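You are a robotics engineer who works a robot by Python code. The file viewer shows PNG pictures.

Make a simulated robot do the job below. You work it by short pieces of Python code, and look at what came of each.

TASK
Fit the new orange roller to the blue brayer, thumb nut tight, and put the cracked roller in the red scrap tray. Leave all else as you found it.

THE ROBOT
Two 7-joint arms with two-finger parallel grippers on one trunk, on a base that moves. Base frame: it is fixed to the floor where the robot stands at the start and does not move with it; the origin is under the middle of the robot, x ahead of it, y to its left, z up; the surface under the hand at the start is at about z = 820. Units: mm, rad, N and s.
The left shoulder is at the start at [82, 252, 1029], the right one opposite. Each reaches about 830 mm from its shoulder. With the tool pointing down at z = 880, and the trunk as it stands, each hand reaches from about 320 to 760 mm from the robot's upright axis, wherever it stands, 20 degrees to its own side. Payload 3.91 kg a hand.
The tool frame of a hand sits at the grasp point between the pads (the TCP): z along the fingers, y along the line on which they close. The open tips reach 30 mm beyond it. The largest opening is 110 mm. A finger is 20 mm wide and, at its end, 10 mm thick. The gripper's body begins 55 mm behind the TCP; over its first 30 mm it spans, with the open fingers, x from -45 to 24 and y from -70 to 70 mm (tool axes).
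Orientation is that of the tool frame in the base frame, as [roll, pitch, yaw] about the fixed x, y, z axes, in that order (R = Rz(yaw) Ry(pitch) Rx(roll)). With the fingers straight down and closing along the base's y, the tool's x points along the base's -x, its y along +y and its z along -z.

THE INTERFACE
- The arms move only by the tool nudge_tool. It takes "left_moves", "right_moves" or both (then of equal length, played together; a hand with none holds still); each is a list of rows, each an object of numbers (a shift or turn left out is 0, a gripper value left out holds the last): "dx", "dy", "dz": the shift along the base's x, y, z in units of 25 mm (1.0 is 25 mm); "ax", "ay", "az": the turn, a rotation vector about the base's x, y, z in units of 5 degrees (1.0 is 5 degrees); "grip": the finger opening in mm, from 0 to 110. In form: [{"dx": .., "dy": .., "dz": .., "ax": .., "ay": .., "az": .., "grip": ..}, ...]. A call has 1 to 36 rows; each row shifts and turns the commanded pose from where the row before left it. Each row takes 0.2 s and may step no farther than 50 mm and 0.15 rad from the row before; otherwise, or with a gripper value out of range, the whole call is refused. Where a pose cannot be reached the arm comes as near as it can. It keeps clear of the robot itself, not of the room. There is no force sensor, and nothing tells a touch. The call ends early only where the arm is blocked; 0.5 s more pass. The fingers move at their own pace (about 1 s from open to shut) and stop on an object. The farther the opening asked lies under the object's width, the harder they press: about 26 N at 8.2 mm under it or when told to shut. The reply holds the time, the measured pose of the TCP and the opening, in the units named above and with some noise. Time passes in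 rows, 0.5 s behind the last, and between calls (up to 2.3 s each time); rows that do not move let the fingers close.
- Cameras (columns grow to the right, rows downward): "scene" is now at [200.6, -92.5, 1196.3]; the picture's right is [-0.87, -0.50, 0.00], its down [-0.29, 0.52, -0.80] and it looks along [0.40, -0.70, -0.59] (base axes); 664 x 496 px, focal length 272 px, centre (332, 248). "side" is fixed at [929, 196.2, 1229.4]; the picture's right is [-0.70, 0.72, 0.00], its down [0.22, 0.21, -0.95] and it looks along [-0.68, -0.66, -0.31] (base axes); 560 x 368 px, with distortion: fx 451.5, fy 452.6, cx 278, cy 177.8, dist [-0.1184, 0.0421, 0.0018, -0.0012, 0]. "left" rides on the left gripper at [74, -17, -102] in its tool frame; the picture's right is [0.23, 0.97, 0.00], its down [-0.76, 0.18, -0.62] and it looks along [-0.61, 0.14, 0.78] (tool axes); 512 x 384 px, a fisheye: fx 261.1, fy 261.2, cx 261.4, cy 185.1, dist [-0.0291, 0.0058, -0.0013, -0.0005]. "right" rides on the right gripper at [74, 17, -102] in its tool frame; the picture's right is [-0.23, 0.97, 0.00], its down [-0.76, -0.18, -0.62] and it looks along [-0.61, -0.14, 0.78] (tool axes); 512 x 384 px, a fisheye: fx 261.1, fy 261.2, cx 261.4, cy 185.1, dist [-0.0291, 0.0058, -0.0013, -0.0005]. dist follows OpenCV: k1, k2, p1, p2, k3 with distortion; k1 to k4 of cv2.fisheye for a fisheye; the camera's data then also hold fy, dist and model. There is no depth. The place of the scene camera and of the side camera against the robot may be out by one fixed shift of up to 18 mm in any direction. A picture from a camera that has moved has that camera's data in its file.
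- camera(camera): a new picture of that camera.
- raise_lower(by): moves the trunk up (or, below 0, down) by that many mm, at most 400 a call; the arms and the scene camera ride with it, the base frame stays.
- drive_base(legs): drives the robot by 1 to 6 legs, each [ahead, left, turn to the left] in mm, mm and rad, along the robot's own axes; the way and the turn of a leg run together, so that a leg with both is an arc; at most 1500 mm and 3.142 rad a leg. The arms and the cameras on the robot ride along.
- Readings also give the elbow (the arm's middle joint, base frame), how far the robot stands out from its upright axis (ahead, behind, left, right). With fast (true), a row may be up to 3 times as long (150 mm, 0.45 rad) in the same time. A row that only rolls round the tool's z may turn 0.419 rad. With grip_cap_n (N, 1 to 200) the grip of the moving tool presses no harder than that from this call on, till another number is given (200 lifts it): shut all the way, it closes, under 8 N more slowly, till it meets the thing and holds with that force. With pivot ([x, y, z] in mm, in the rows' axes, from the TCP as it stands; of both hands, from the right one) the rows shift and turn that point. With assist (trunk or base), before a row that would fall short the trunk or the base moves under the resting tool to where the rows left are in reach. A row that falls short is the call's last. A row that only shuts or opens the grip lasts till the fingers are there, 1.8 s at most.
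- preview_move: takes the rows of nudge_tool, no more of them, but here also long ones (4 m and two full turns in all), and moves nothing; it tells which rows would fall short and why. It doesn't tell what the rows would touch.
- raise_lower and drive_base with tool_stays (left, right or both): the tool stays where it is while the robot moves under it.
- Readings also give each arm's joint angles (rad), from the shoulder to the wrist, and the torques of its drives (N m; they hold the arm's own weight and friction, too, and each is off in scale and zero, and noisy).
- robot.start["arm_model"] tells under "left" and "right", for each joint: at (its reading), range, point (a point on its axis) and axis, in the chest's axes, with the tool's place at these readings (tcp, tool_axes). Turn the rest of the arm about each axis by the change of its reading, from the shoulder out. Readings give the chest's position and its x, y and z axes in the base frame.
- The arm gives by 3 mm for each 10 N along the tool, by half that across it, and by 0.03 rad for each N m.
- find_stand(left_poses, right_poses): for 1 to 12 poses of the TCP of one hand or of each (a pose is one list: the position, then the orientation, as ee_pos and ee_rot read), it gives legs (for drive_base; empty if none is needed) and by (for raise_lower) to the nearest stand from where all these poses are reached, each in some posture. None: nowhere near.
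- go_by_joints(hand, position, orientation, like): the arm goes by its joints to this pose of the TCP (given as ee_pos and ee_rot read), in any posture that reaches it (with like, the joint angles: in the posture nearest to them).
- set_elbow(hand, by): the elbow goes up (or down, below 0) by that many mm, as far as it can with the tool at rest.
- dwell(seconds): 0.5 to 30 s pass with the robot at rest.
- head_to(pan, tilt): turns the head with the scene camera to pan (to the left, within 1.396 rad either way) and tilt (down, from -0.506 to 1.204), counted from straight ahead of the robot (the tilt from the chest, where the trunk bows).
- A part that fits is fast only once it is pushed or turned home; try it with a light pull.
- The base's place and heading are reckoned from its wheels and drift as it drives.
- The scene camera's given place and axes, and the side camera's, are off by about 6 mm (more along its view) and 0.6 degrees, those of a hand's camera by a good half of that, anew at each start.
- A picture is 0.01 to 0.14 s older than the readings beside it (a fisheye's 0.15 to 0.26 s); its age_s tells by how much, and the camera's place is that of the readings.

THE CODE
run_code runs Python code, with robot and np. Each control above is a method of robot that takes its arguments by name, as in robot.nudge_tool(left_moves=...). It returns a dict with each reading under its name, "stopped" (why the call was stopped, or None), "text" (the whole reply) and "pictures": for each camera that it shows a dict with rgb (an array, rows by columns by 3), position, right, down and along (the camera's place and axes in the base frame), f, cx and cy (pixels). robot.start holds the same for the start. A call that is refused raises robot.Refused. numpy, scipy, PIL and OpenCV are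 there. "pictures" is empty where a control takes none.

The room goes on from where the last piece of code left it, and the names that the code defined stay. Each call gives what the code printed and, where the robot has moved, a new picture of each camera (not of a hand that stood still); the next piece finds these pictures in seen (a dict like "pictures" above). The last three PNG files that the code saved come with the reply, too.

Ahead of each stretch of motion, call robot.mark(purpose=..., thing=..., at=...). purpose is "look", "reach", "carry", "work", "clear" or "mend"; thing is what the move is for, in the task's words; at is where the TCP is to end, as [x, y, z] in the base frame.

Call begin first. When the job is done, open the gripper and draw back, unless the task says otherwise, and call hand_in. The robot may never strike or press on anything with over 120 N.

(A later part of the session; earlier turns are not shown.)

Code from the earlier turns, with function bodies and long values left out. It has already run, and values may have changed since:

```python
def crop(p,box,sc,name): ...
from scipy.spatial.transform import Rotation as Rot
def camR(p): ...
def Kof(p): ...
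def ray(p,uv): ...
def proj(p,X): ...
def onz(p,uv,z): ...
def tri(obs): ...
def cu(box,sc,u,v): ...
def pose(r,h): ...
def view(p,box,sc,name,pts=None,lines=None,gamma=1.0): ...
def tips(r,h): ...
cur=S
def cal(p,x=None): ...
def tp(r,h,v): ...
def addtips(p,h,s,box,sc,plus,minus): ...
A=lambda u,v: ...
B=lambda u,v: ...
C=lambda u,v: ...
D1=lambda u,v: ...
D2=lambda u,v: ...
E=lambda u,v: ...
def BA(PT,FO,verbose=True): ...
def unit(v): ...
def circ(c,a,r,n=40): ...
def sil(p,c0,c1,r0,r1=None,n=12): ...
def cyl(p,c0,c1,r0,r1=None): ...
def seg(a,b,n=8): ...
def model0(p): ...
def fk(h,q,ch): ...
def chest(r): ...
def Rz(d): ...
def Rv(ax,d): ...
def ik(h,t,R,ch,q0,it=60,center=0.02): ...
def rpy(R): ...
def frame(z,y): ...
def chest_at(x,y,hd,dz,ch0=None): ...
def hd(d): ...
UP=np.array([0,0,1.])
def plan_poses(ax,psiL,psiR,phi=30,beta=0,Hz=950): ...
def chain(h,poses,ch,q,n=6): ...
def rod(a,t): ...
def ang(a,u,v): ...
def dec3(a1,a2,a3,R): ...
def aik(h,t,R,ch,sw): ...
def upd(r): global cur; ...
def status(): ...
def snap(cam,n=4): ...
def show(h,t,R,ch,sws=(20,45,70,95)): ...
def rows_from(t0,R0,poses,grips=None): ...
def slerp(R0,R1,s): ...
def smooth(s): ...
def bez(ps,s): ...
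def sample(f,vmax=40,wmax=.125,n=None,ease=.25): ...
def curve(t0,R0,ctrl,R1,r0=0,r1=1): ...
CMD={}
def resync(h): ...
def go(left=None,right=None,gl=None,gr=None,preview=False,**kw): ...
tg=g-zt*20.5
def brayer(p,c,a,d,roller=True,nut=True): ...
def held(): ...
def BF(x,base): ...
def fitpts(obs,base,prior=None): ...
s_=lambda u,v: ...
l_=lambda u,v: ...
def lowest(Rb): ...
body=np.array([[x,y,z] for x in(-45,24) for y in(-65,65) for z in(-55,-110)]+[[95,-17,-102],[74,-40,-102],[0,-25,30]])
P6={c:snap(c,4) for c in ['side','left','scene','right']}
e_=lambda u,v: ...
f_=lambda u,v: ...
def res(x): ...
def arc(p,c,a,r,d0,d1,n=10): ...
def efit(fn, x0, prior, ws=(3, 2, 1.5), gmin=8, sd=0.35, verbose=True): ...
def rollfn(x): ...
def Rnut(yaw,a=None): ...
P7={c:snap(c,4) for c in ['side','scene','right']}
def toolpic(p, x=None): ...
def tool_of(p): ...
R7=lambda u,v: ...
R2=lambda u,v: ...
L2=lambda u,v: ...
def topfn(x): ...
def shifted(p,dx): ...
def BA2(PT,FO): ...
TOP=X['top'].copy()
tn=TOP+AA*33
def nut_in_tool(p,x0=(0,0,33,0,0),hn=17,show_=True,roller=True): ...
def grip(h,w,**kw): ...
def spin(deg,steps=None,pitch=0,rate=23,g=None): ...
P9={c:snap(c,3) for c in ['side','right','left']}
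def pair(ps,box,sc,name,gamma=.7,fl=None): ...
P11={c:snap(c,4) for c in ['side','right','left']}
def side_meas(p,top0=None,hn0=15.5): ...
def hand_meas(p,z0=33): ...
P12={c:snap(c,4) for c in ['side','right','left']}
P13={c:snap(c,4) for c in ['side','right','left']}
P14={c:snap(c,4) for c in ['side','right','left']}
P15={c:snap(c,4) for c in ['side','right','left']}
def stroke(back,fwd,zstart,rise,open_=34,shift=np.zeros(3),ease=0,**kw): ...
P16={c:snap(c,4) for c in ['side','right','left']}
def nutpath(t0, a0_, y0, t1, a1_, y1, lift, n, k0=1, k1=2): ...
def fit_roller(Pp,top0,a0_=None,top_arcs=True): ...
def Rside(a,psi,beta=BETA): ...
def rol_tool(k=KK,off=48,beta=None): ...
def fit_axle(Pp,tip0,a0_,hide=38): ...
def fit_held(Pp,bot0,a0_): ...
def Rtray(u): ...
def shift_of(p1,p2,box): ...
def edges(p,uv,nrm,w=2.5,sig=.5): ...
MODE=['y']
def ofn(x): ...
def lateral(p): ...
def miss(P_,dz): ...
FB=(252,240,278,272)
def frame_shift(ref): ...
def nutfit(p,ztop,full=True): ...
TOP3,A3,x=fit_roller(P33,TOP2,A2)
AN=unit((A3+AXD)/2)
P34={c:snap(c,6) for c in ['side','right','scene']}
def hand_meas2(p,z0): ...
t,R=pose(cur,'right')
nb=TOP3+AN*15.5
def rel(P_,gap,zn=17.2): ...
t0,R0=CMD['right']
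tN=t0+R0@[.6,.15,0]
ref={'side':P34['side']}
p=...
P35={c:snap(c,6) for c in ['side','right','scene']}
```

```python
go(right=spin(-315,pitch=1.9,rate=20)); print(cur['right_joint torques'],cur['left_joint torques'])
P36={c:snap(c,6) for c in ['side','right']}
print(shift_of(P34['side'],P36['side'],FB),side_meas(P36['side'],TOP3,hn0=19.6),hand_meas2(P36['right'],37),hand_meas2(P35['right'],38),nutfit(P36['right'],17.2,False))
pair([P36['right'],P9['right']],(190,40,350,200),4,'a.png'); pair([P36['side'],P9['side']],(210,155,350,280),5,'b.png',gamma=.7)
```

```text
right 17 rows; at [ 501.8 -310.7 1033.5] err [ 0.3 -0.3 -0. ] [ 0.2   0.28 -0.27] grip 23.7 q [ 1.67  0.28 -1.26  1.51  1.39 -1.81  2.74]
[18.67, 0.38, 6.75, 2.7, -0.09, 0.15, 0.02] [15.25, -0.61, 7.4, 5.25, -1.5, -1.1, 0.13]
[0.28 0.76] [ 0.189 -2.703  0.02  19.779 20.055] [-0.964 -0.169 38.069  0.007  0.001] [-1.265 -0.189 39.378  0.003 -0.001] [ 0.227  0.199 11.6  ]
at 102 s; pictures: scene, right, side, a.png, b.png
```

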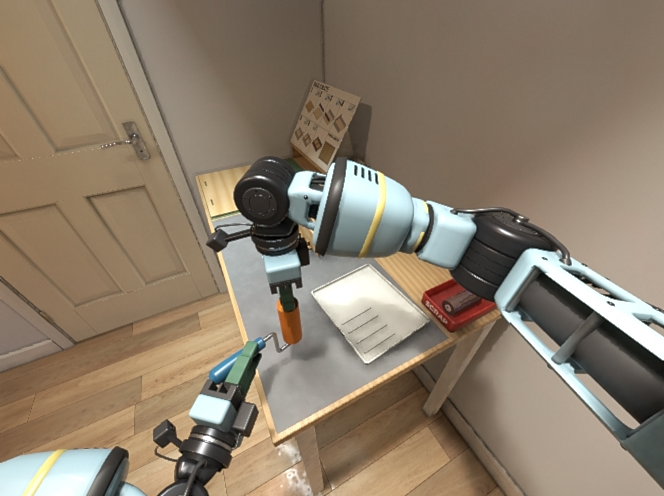

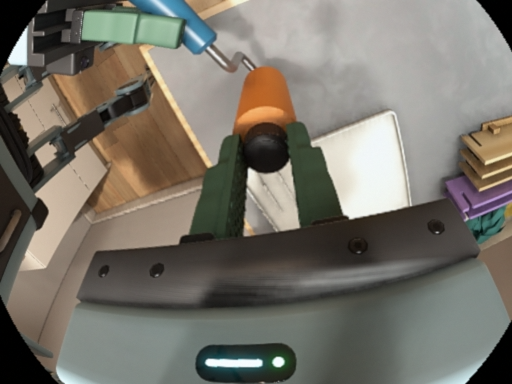

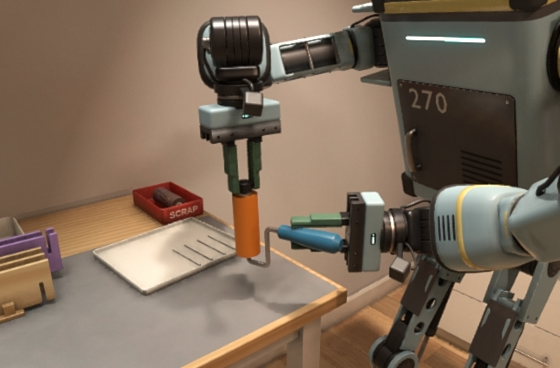

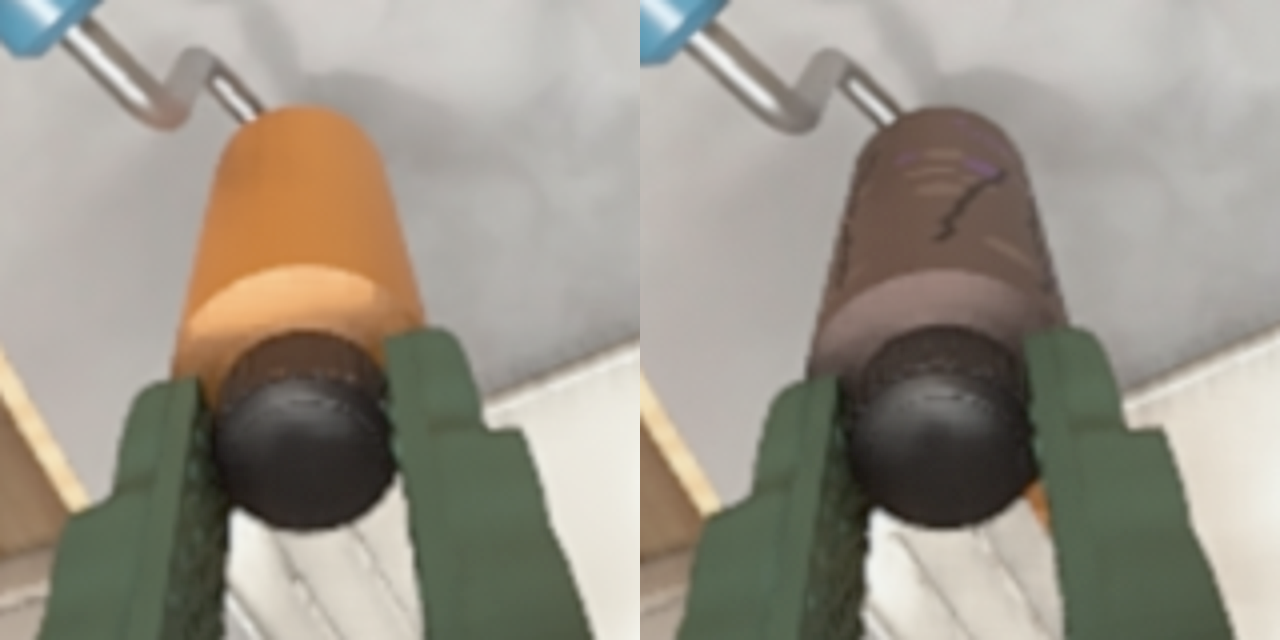

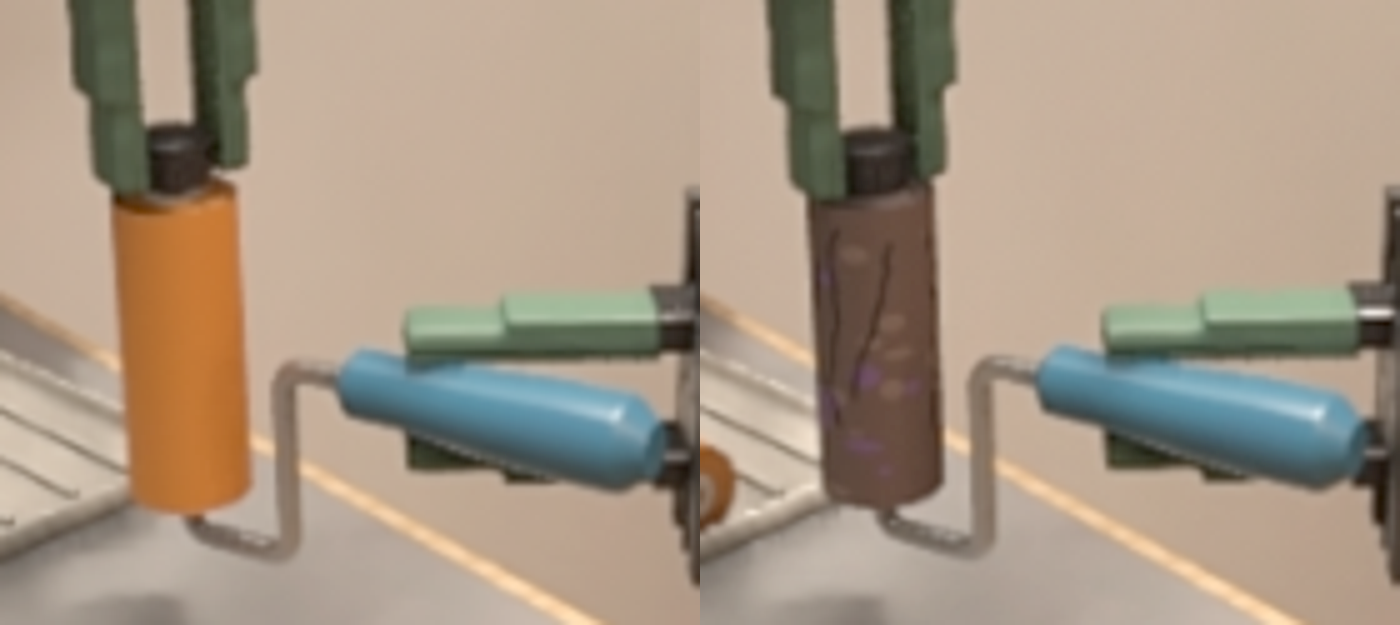

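```python
print((CMD['right'][0]-tn)@AN)
stroke(315,-315,2.7,-1.3,ease=1.0)
P37={c:snap(c,6) for c in ['side','right']}
print(shift_of(P34['side'],P37['side'],FB),side_meas(P37['side'],TOP3,hn0=19.2),hand_meas2(P37['right'],37),nutfit(P37['right'],17.2,False))
pair([P37['right'],P36['right']],(190,40,350,200),4,'a.png'); pair([P37['side'],P36['side']],(210,155,350,280),5,'b.png',gamma=.7)
```

```text
1.6684994189424112
right 33 rows; at [ 501.9 -310.4 1033. ] err [ 0.4  0.  -0.2] [ 0.09  0.31 -0.22] grip 23.8 q [ 1.67  0.28 -1.27  1.51  1.39 -1.8   2.74]
[18.67, -0.91, 7.1, 2.79, -0.07, -0.01, 0.04] [13.74, -0.25, 7.34, 4.48, -1.33, -0.77, 0.07]
[0.04 0.29] [ 0.15  -1.347  0.016 19.774 18.834] [-0.73  -0.052 35.975  0.    -0.001] [-0.181  0.091 11.6  ]
at 110 s; pictures: scene, side, a.png, b.png
```

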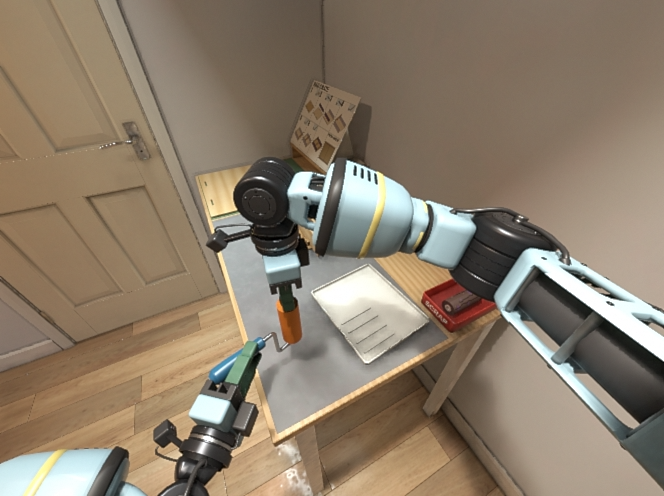

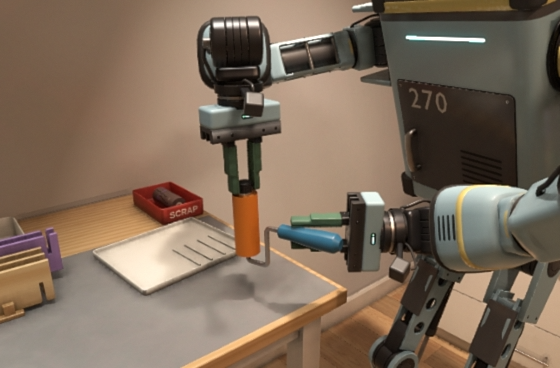

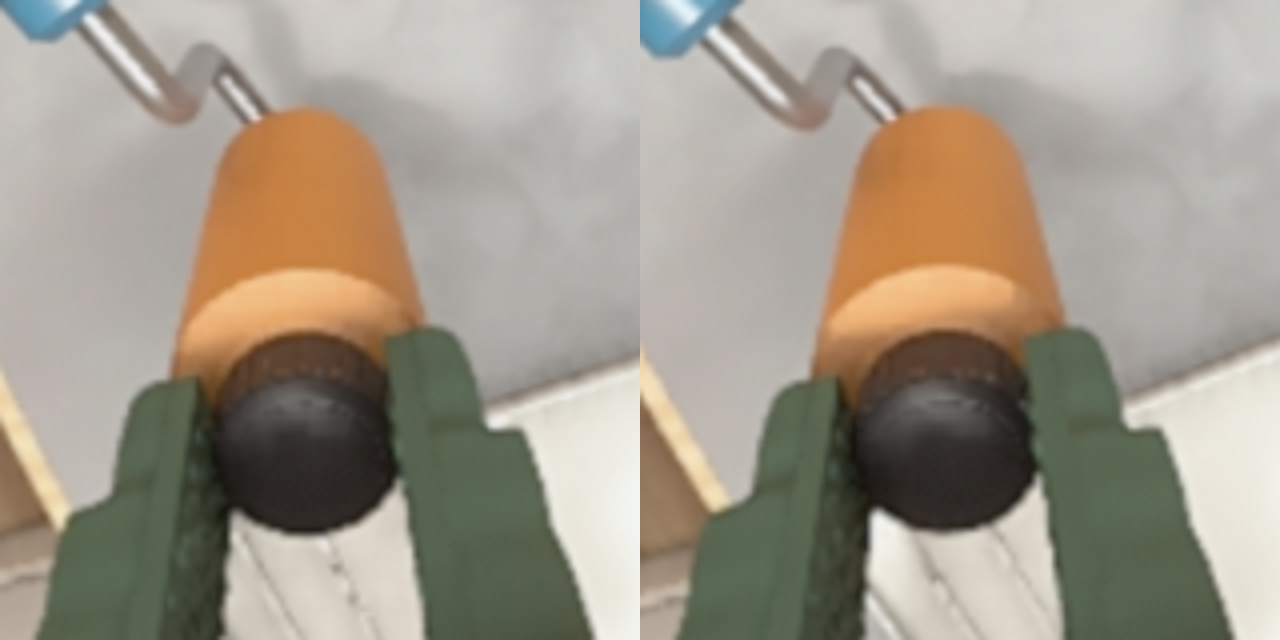

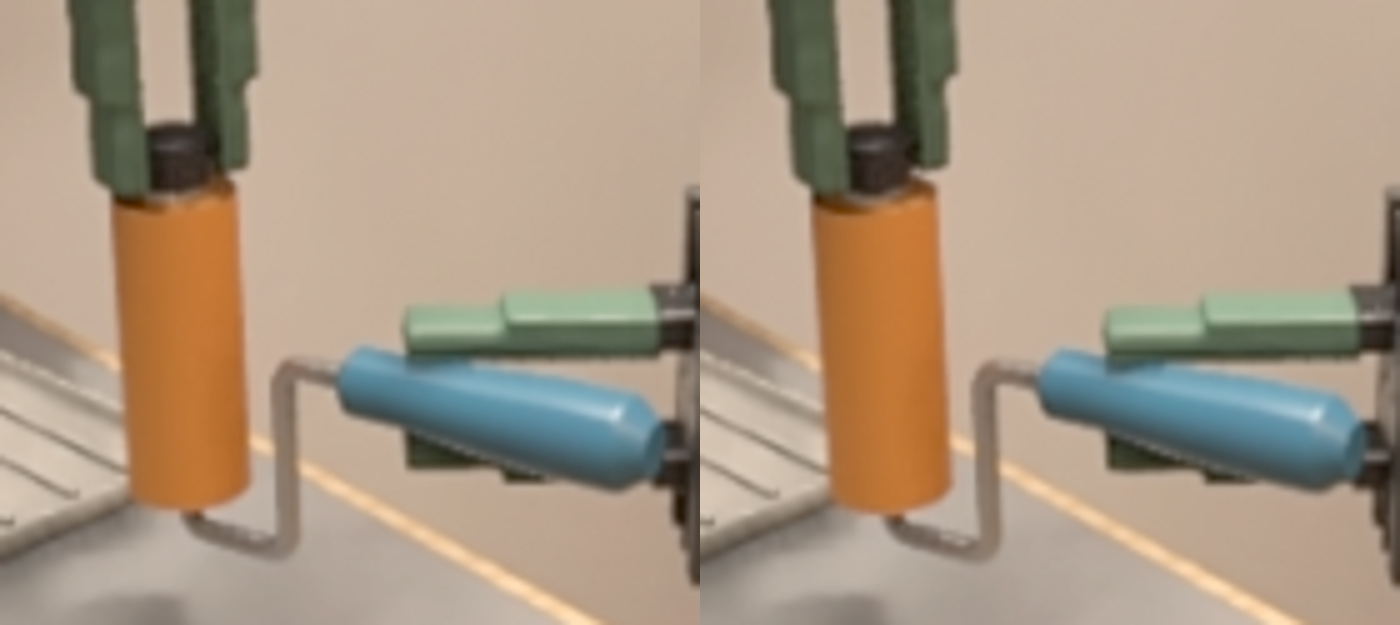

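```python
for zs,g in((2.0,18),(1.3,17.1)):
    stroke(315,-315,zs,-1.1)
    P38={c:snap(c,6) for c in ['side','right']}
    m=side_meas(P38['side'],TOP3,hn0=g); print(shift_of(P34['side'],P38['side'],FB),m,hand_meas2(P38['right'],35),nutfit(P38['right'],17.2,False))
    if m[4]<17.3: break
pair([P38['right'],P9['right']],(190,40,350,200),4,'a.png'); pair([P38['side'],P9['side']],(210,155,350,280),5,'b.png',gamma=.7)
```

```text
right 32 rows; at [ 501.2 -310.2 1031.3] err [-0.3  0.2 -1.4] [ 0.18  0.4  -0.21] grip 23.8 q [ 1.67  0.28 -1.27  1.51  1.39 -1.8   2.74]
[18.57, -0.11, 7.12, 2.34, -0.18, -0.12, 0.05] [13.61, -0.31, 7.08, 3.99, -1.45, -1.06, 0.2]
[0.01 0.35] [ 0.352 -1.539  0.017 19.778 18.102] [-1.482 -0.113 35.717  0.004  0.004] [-0.726  0.277 11.6  ]
right 32 rows; at [ 501.3 -309.7 1030.7] err [-0.1  0.7 -1.3] [ 0.23  0.15 -0.22] grip 24.1 q [ 1.66  0.28 -1.27  1.51  1.38 -1.8   2.74]
[19.11, -0.39, 7.32, 2.6, -0.23, -0.08, 0.07] [14.24, 0.05, 6.28, 3.79, -1.14, -1.09, 0.18]
[-0.03  0.26] [ 0.29  -1.324  0.016 19.79  17.143] [-1.488 -0.226 34.084  0.005  0.003] [-1.298 -0.107 11.6  ]
at 125 s; pictures: scene, side, a.png, b.png
```

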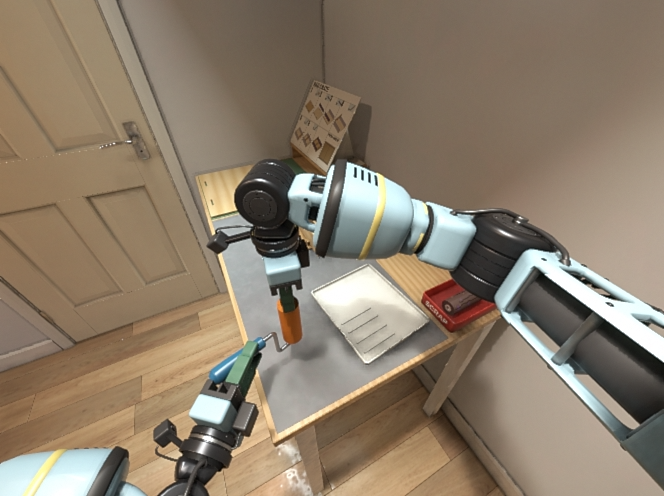

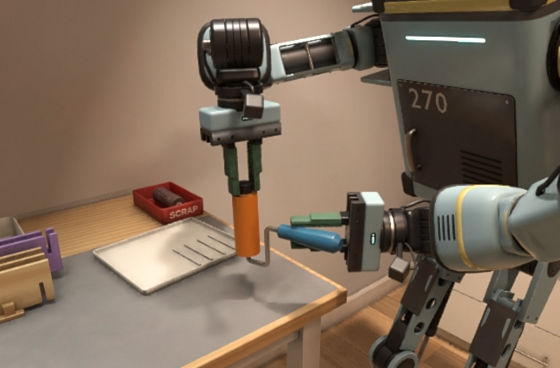

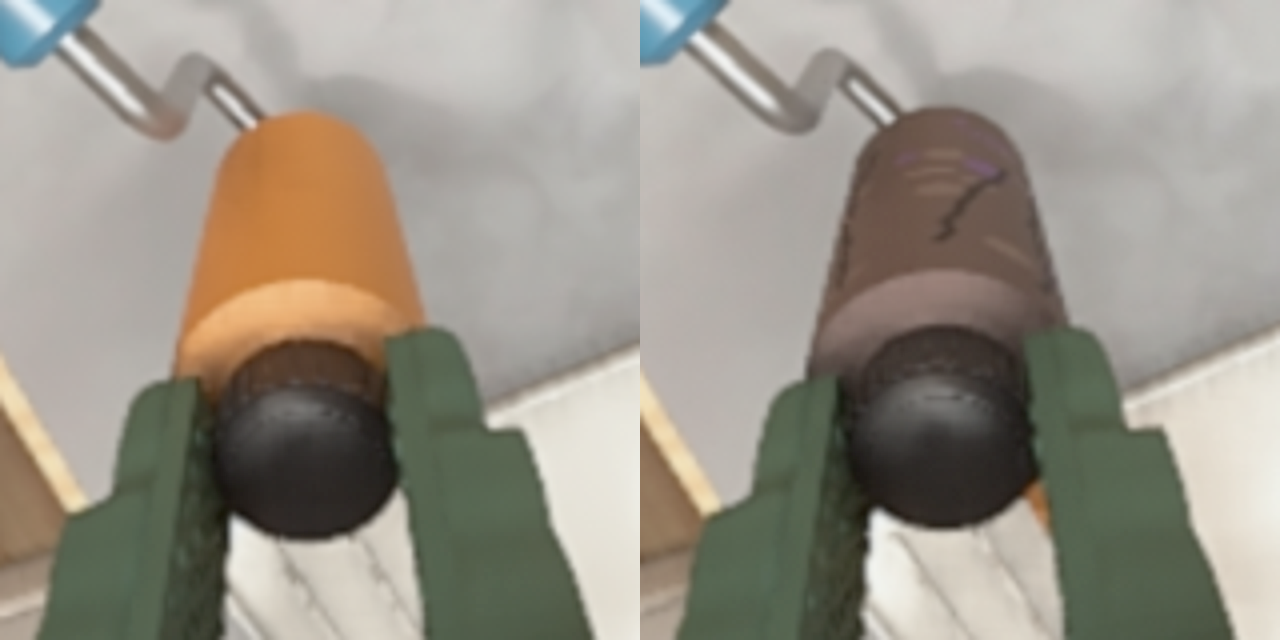

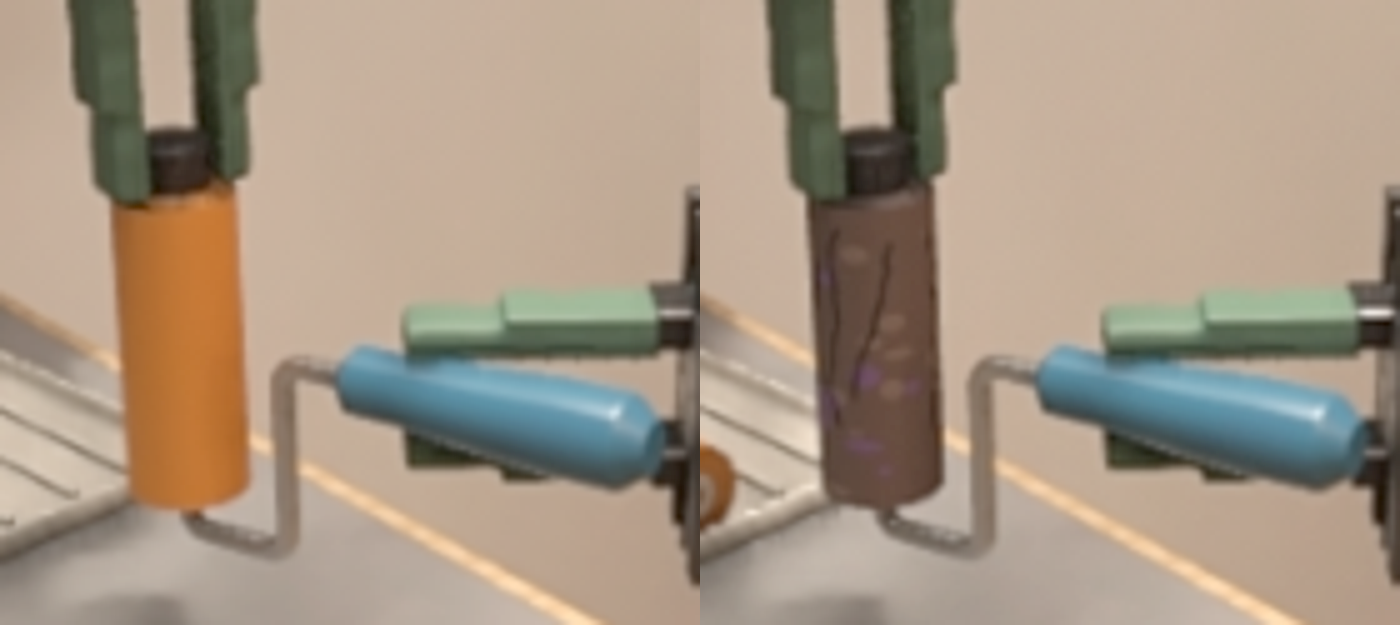

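```python
stroke(315,-140,1.2,-0.4,shift=-0.9*hd(30))
turned=140
def tq(): return cur['right_joint torques'][6]
def report():
    t,R=pose(cur,'right'); lag=np.degrees(Rot.from_matrix(R@CMD['right'][1].T).as_rotvec())[2]
    pr=snap('right',2); ps_=snap('side',2)
    print('  turned',turned,'tq',cur['right_joint torques'],'L',cur['left_joint torques'],'lag',round(lag,2),'nut',nutfit(pr,17.2,False)[:2],'frame',shift_of(P34['side'],ps_,FB)); return lag
report()
while turned<300 and abs(tq()-.04)<.12:
    go(right=spin(-24,steps=[-12,-12],pitch=1)); turned+=24; report()
P39={c:snap(c,6) for c in ['side','right','left']}
pair([P39['right'],P38['right']],(190,40,350,200),4,'a.png'); pair([P39['side'],P38['side']],(210,155,350,280),5,'b.png',gamma=.7)
```

```text
right 24 rows; at [ 500.5 -309.3 1031. ] err [-0.2  1.6 -1.6] [ 0.19  0.13 -0.4 ] grip 24.1 q [ 1.76  0.3  -1.4   1.52  1.48 -1.71 -0.29]
[19.46, 0.31, 7.47, 1.62, -0.23, -0.29, 0.03] [13.71, 0.7, 6.95, 3.94, -1.0, -0.9, 0.17]
  turned 140 tq [19.46, 0.31, 7.47, 1.62, -0.23, -0.29, 0.03] L [13.71, 0.7, 6.95, 3.94, -1.0, -0.9, 0.17] lag -0.4 nut [1.115 0.075] frame [0.22 0.11]
right 2 rows; at [ 500.5 -309.8 1030.2] err [-0.2  1.1 -2.4] [-0.03  0.09 -0.13] grip 24.1 q [ 1.74  0.3  -1.37  1.52  1.46 -1.72  0.13]
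  turned 164 tq [19.27, 0.5, 7.56, 2.4, -0.32, 0.09, 0.12] L [13.93, -0.31, 6.64, 4.54, -0.89, -0.74, 0.13] lag -0.13 nut [1.082 0.137] frame [ 0.46 -0.02]
right 2 rows; at [ 499.3 -310.4 1031.2] err [-1.4  0.5 -1.3] [-0.    0.08  0.15] grip 24.1 q [ 1.74  0.3  -1.37  1.52  1.46 -1.73  0.54]
  turned 188 tq [19.31, -0.62, 7.79, 1.51, -0.21, 0.15, 0.28] L [13.76, -0.63, 6.31, 5.11, -1.23, -0.64, 0.12] lag 0.15 nut [ 1.69  -0.009] frame [ 0.95 -0.14]
at 133 s; pictures: scene, right, side, a.png, b.png
```

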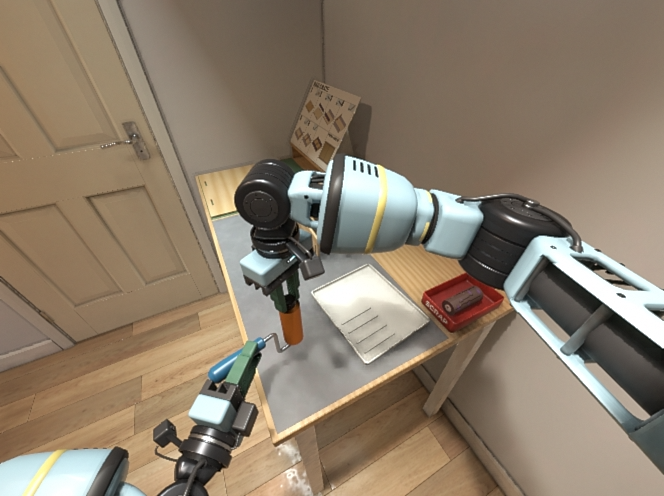

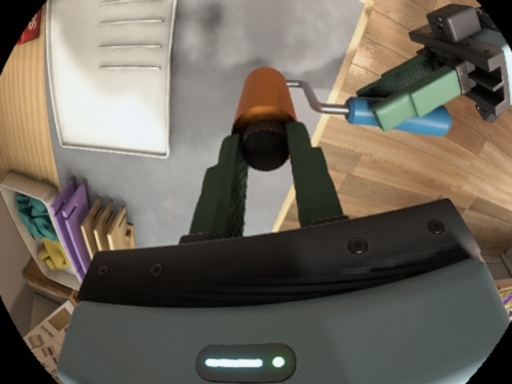

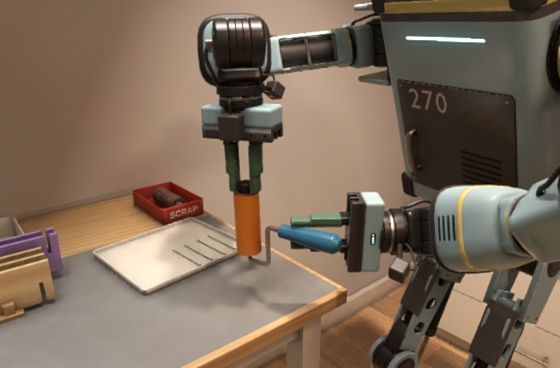

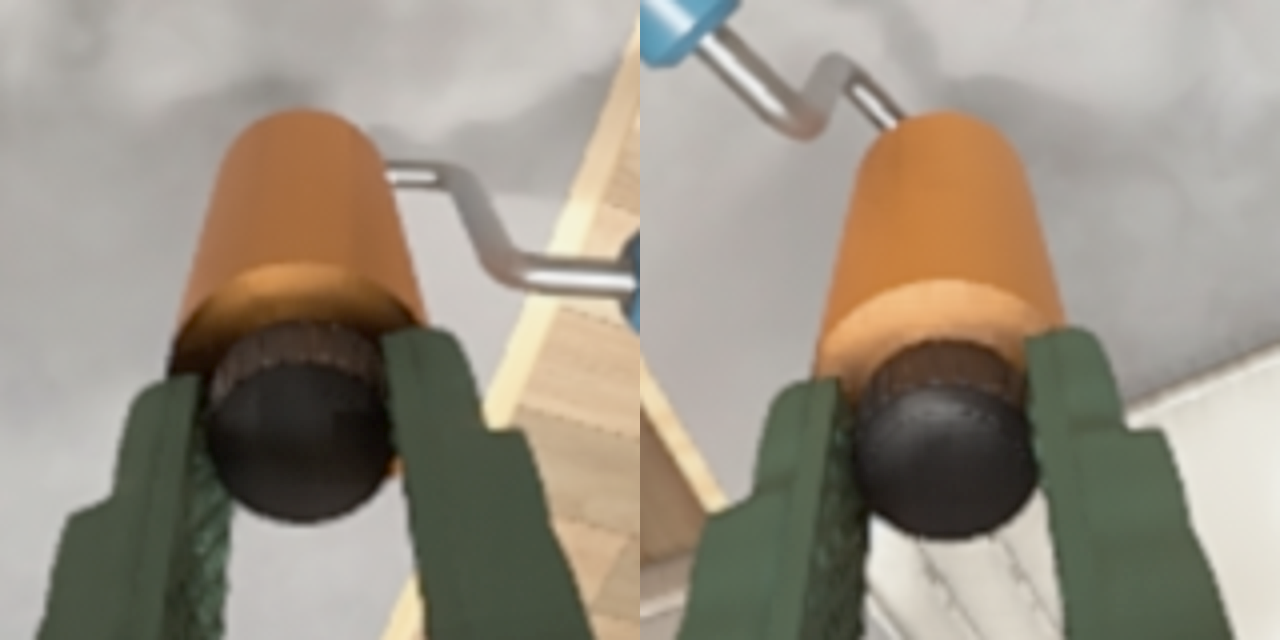

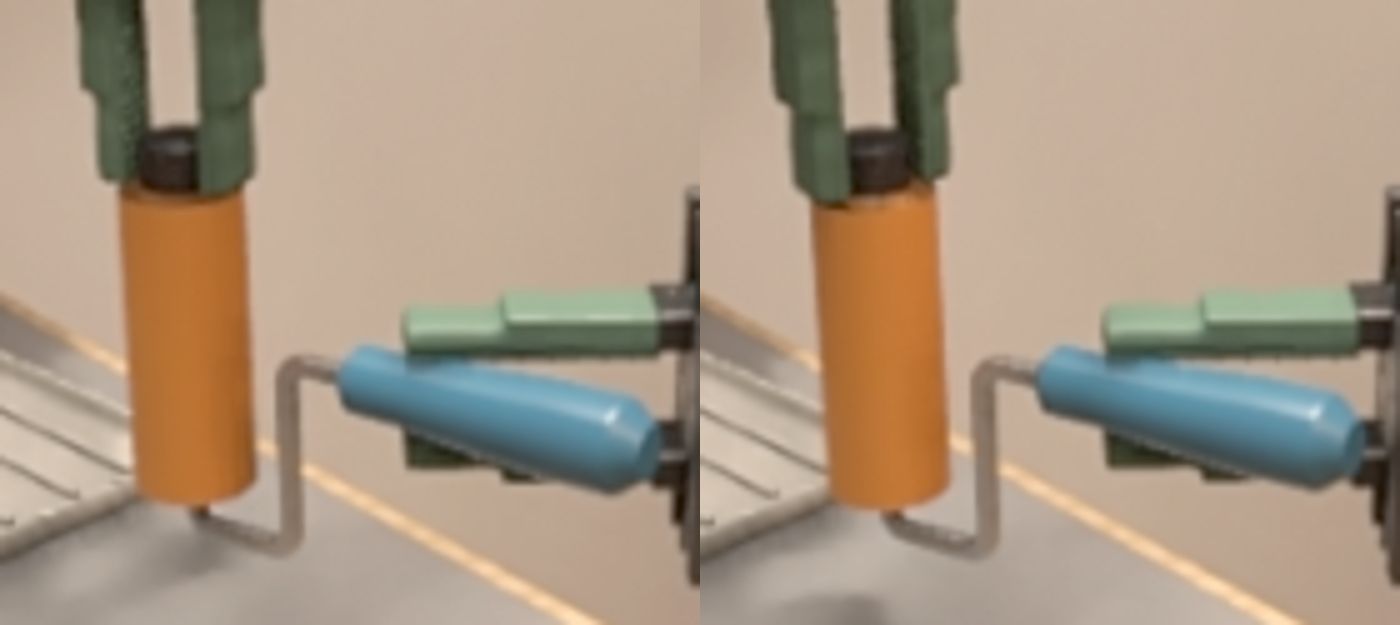

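```python
for k in range(2):
    go(right=spin(-10,steps=[-5,-5],pitch=0)); turned+=10; report()
P40={c:snap(c,6) for c in ['side','right','left']}
print(side_meas(P39['side'],TOP3,hn0=16.5),side_meas(P40['side'],TOP3,hn0=16.5))
pair([P40['right'],P39['right']],(190,40,350,200),4,'a.png'); pair([P40['side'],P39['side']],(210,155,350,280),5,'b.png',gamma=.7)
```

```text
right 2 rows; at [ 499.7 -310.5 1031.1] err [-1.   0.4 -1.4] [0.03 0.26 0.35] grip 24.3 q [ 1.73  0.3  -1.36  1.52  1.46 -1.74  0.71]
  turned 198 tq [19.52, 0.25, 7.97, 2.34, -0.32, 0.42, 0.3] L [13.28, -1.47, 5.96, 4.6, -1.43, -0.5, 0.0] lag 0.35 nut [0. 0.] frame [ 1.56 -0.44]
right 2 rows; at [ 499.4 -310.9 1030.9] err [-1.3 -0.  -1.6] [0.05 0.1  0.1 ] grip 24.2 q [ 1.72  0.3  -1.35  1.52  1.44 -1.74  0.89]
  turned 208 tq [18.88, -1.2, 8.03, 2.11, -0.09, 0.53, 0.29] L [13.78, -0.82, 6.56, 5.34, -1.35, -0.43, 0.01] lag 0.1 nut [0. 0.] frame [ 2.33 -1.37]
[-2.328  0.085  0.008 19.762 16.349] [-4.339  9.143  0.067 33.382  7.878]
at 135 s; pictures: scene, right, side, a.png, b.png
```

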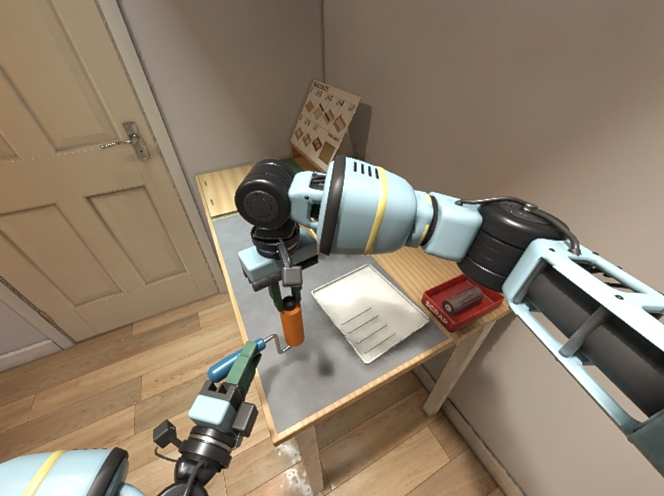

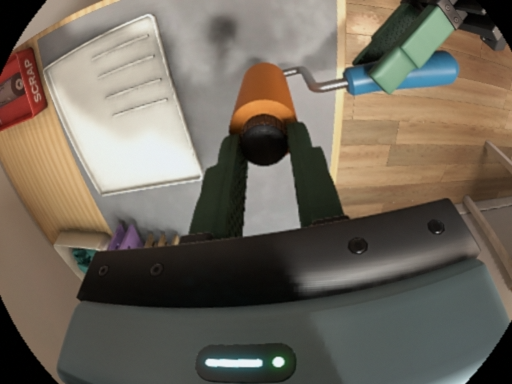

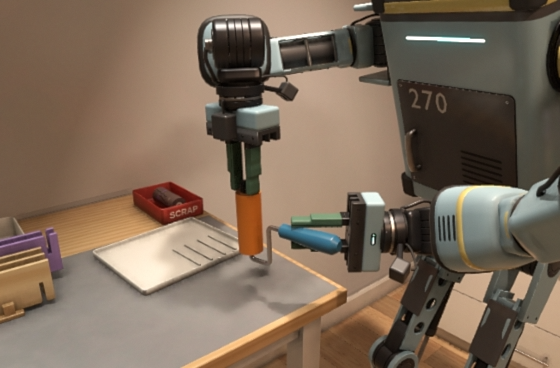

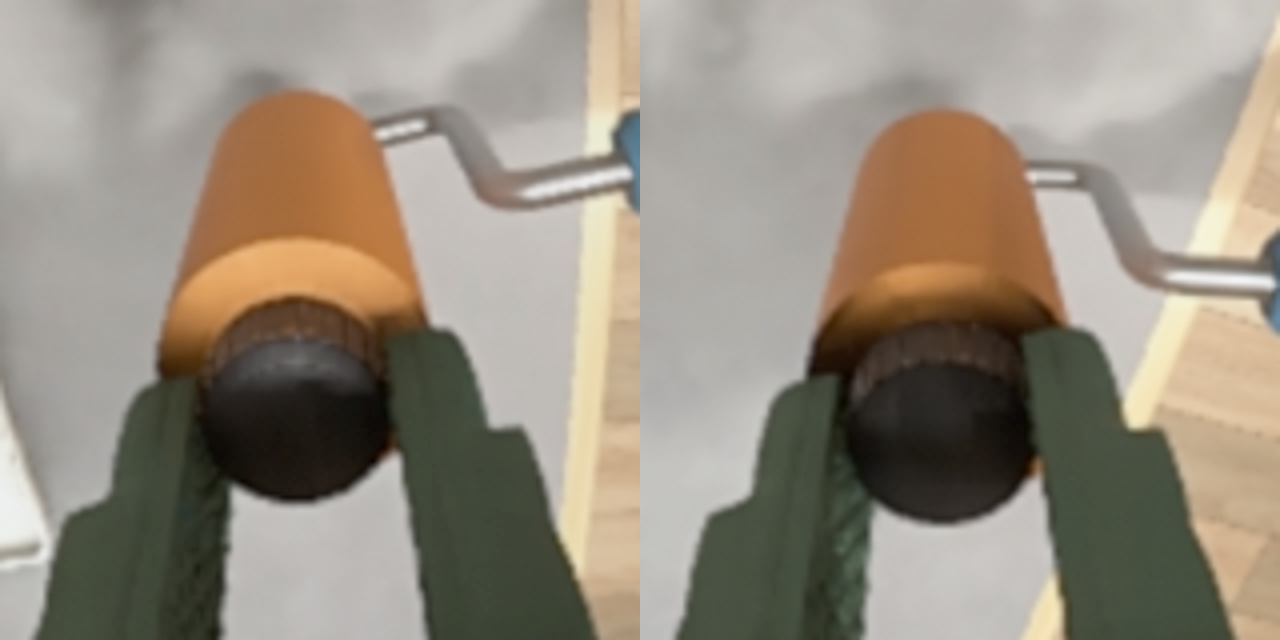

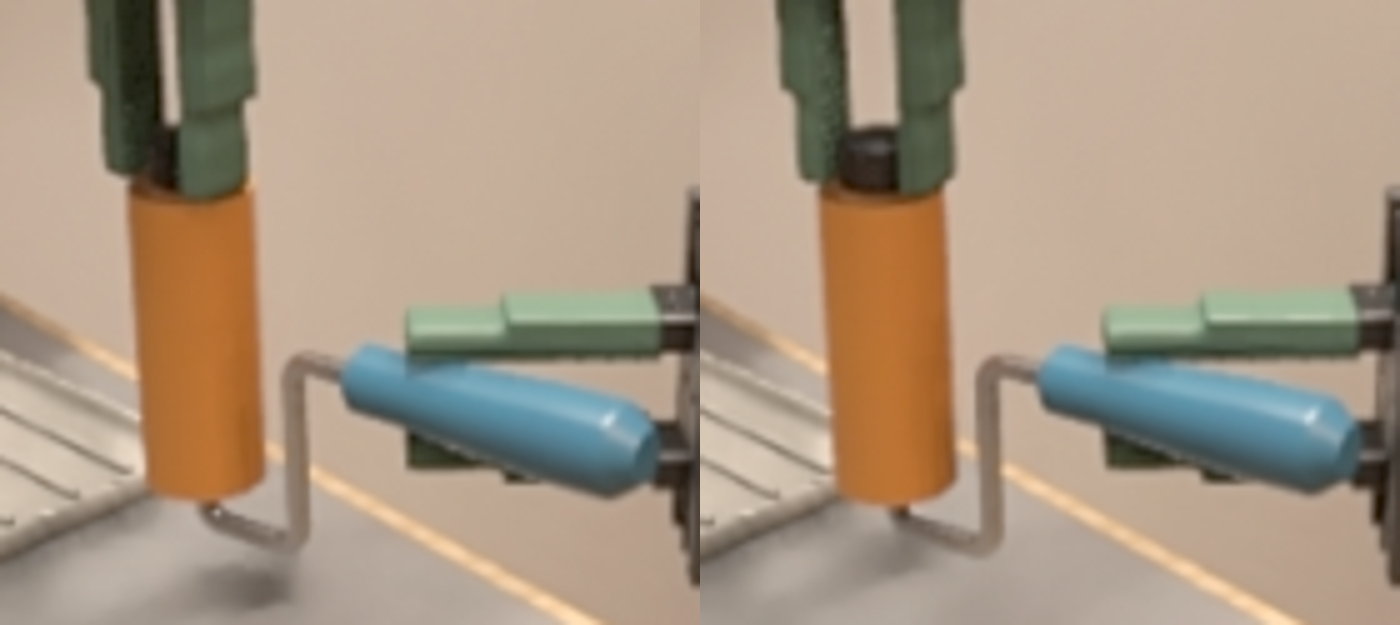

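```python
t0,R0=CMD['right']; tR=np.array([400,-520,1070.])
robot.mark(purpose='clear',thing='thumb nut',at=tR.tolist())
ps=sample(curve(t0,R0,[t0+AN*70,t0+[-20,-60,70],tR],Rnut(0,UP),.2,1),vmax=38)
go(right=[(t0,R0)]+ps,gr=[48]+[None]*2+[80]*(len(ps)-2))
P41={c:snap(c,6) for c in ['side','scene','left','right']}
TOP4,A4,x=fit_roller(P41,TOP3+[-6,-1.5,0],A3); print(TOP4,A4,x[5:])
print('nut height now',side_meas(P41['side'],TOP4,hn0=16.4),'at the start',side_meas(P7['side'],TOP,hn0=16.4),side_meas(P6['side'],TOP,hn0=16.4))
t,R=pose(cur,'left'); cB=TOP4-50*A4; piv=t+R@[10,0,13.8]; dB=unit((cB-piv)-A4*((cB-piv)@A4)); print(np.linalg.norm(cB-piv),R.T@(cB-t),R.T@A4,R.T@dB,np.degrees(np.arctan2((R.T@dB)[2],-(R.T@dB)[0])))
pair([P41['side'],P7['side']],(220,165,280,280),8,'a.png',gamma=.75)
p=cal(P41['scene']); view(p,(200,270,330,410),7,'b.png',lines=brayer(p,cB,A4,dB));
```

```text
right 10 rows; at [ 398.6 -519.6 1067.4] err [-1.4  0.4 -2.6] [0.03 0.17 0.15] grip 80.2 q [ 1.78  0.95 -1.32  1.9   1.57 -1.75  0.67]
16:-0.11/0.15 16:0.07/0.23 8:0.17/0.29 4:0.18/0.05 5:0.02/0.08 6:0.14/0.07 16:-0.12/0.35 16:-0.04/0.23 10:-0.14/0.12 4:0.23/0.94 5:0.59/0.35 8:0.02/0.16
sd [0.205 0.197 0.161 0.003 0.003 0.127 0.115]
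[ 491.973 -312.759  996.731] [ 0.021 -0.02   1.   ] [19.799 19.477]
nut height now [-0.163 -0.715  0.013 19.736 16.388] at the start [ 0.108 -1.058  0.001 19.871 16.587] [-0.089 -0.322 -0.002 19.872 16.468]
99.95414170319876 [-49.178  -3.923  94.258] [0.   1.   0.03] [-0.592 -0.024  0.806] 53.68086578870522
at 137 s; pictures: scene, right, side, a.png, b.png
```

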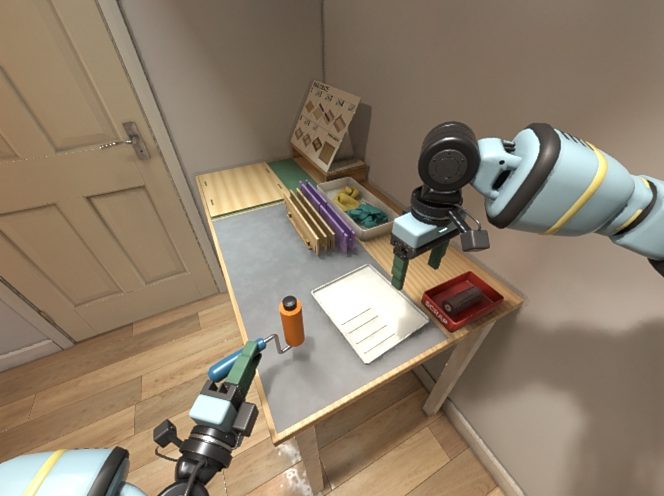

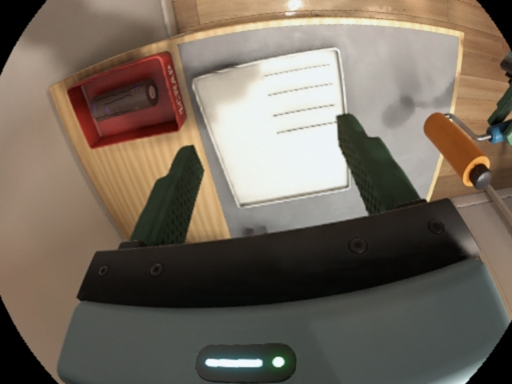

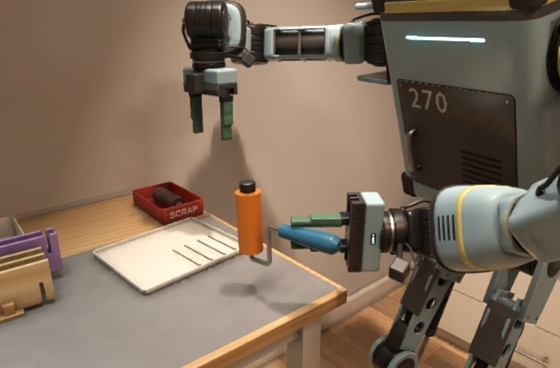

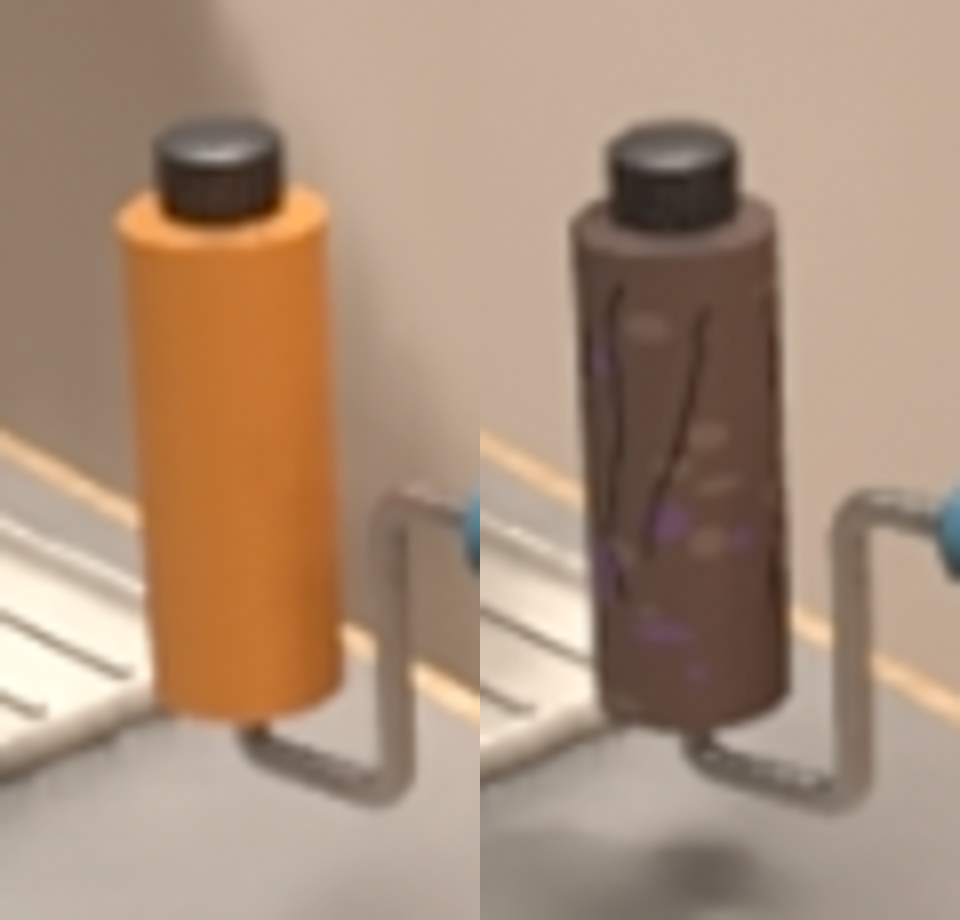

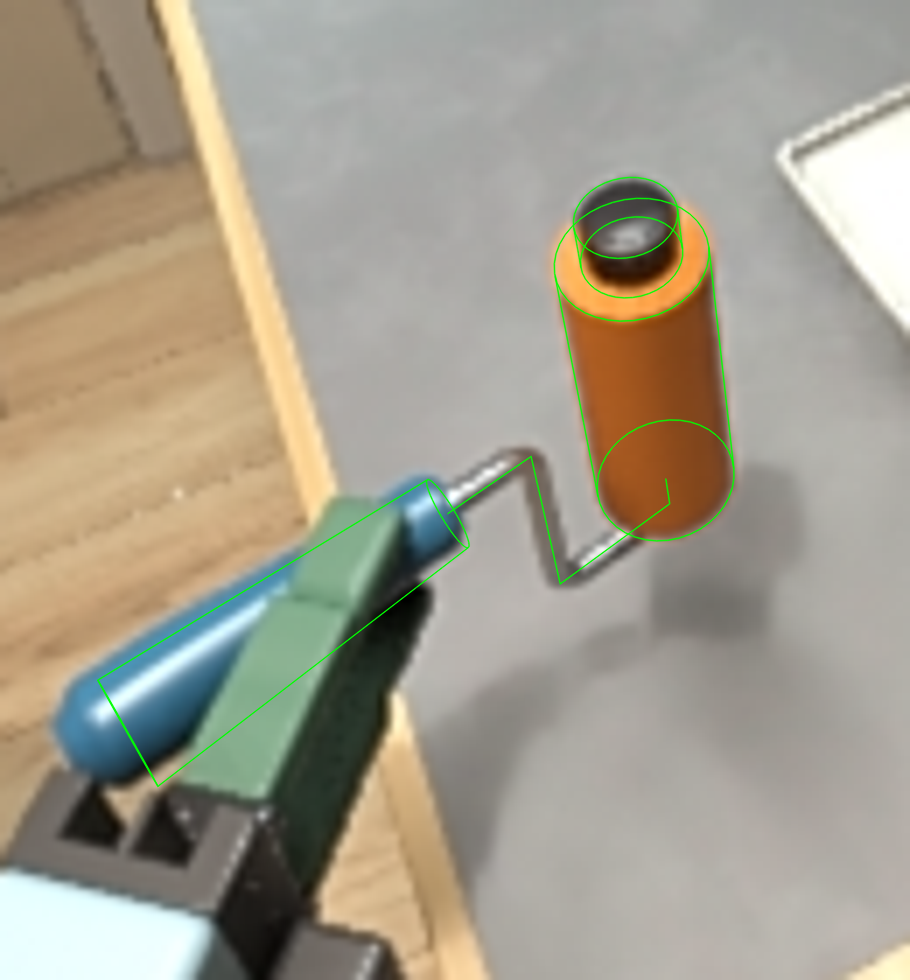

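```python
status()
pair([P41['left'],P6['left']],(150,80,350,220),3,'c.png')
phi=np.radians(53.5); B_d=np.array([-np.cos(phi),0,np.sin(phi)]); PIV=np.array([10,0,13.8]); B_c=PIV+100*B_d
Rrel=np.c_[B_d,[0,1,0],np.cross(B_d,[0,1,0])]
tC,RC=CMD['left']; Rb0=RC@Rrel; cc0=tC+RC@B_c; yaw0=np.degrees(np.arctan2(Rb0[1,0],Rb0[0,0])); print(yaw0,cc0)
cF=np.array([598.,-320.,839.8]); yawF=-13; aF=hd(yawF+90); PF=(cF-52*aF)[:2]; ZT=820.5
def fA(s):
    # s 0..0.3: down to the mat with the frame upright; then roll flat about the lower end
    v=smooth(s/.34); u=np.clip((s-.28)/.72,0,1)
    rho=90*(1-u); yaw=yaw0+(yawF-yaw0)*np.clip((s-.12)/.88,0,1); sl=12*v+2*u
    Rb=Rot.from_euler('xyz',[rho,sl,yaw],degrees=True).as_matrix()
    c=np.r_[PF+[0,8*(1-u)],0]+52*Rb[:,1]*[1,1,0]; c[2]=ZT+1+5*(1-u)-lowest(Rb)
    vz=smooth((s-.03)/.36); vxy=smooth(s/.32)
    c=cc0+(c-cc0)*[vxy,vxy,vz]
    R=Rb@Rrel.T; return c-R@B_c,R
psA=sample(fA,vmax=24,wmax=.12)
tA,RA=psA[-1]; pA=tA+RA@PIV
dF=unit(hd(yawF)+[0,0,.045]); nF=np.cross(dF,aF); RF=frame(dF*np.sin(np.radians(33))-nF*np.cos(np.radians(33)),aF); pF=cF-100*dF+[0,0,.8]
psB=[(pA+(pF-pA)*s-slerp(RA,RF,s)@PIV,slerp(RA,RF,s)) for s in(.3,.6,.85,1)]
for t,R in psA+psB:
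    Rb=R@Rrel; c=t+R@B_c; print(t.round(0),c.round(0),'low',round(c[2]+lowest(Rb)),'hand',(np.r_[body,[[10,0,30],[100,-17,-110]]]@R.T+t)[:,2].min().round(0))
print(pF,tg); go(left=psA+psB,preview=True)
```

```text
left [ 459.1 -210.3  950.6] z [ 0.707 -0.707  0.001] y [-0.001  0.001  1.   ] grip 24.3 
   q [ 1.548  0.506 -2.194  2.107 -0.803 -1.379  0.468] elbow [450.0, 160.2, 1104.9] tq [14.39 -0.47  6.74  4.35 -1.16 -0.91  0.2 ]
right [ 398.6 -519.6 1067.4] z [-0.003  0.001 -1.   ] y [-0.003  1.     0.001] grip 80.2 
   q [ 1.775  0.946 -1.325  1.901  1.574 -1.752  0.67 ] elbow [142.4, -685.1, 1202.3] tq [15.83  0.64  7.53  1.44 -0.01 -0.08  0.07]
-81.50000000000001 [ 490.7   -312.739  950.   ]
[ 470. -217.  951.] [ 501. -318.  948.] low 883 hand 886.0
[ 490. -229.  947.] [ 522. -330.  941.] low 876 hand 883.0
[ 506. -245.  941.] [ 545. -344.  930.] low 865 hand 878.0
[ 521. -262.  933.] [ 566. -357.  918.] low 853 hand 872.0
[ 534. -279.  924.] [ 586. -370.  903.] low 839 hand 863.0
[ 538. -284.  918.] [ 595. -371.  895.] low 832 hand 865.0
[ 538. -286.  914.] [ 600. -369.  889.] low 827 hand 867.0
[ 538. -287.  914.] [ 604. -366.  887.] low 826 hand 869.0
[ 538. -287.  913.] [ 608. -362.  885.] low 825 hand 872.0
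[ 538. -288.  912.] [ 611. -359.  882.] low 825 hand 874.0
[ 537. -288.  911.] [ 614. -355.  879.] low 825 hand 875.0
[ 536. -288.  909.] [ 615. -351.  876.] low 824 hand 873.0
[ 535. -288.  908.] [ 616. -346.  874.] low 824 hand 873.0
[ 533. -287.  907.] [ 617. -342.  872.] low 824 hand 872.0
[ 530. -287.  906.] [ 616. -338.  869.] low 824 hand 872.0
[ 527. -288.  904.] [ 615. -334.  866.] low 823 hand 870.0
[ 524. -288.  901.] [ 614. -330.  862.] low 823 hand 869.0
[ 520. -289.  898.] [ 611. -327.  859.] low 823 hand 868.0
[ 516. -290.  895.] [ 609. -324.  855.] low 822 hand 866.0
[ 512. -292.  891.] [ 605. -322.  850.] low 822 hand 862.0
[ 507. -295.  887.] [ 602. -321.  846.] low 822 hand 858.0
[ 504. -297.  884.] [ 599. -320.  843.] low 822 hand 855.0
[ 502. -298.  883.] [ 598. -320.  842.] low 822 hand 853.0
[ 502. -298.  874.] [ 597. -320.  831.] low 811 hand 844.0
[ 501. -298.  865.] [ 595. -319.  820.] low 800 hand 835.0
[ 501. -298.  858.] [ 594. -319.  811.] low 791 hand 827.0
[ 501. -298.  853.] [ 593. -319.  805.] low 785 hand 823.0
[ 500.661 -297.528  836.105] [ 505.883 -300.705  853.086]
every row is in reach
at 137 s; pictures: scene, side, c.png
```

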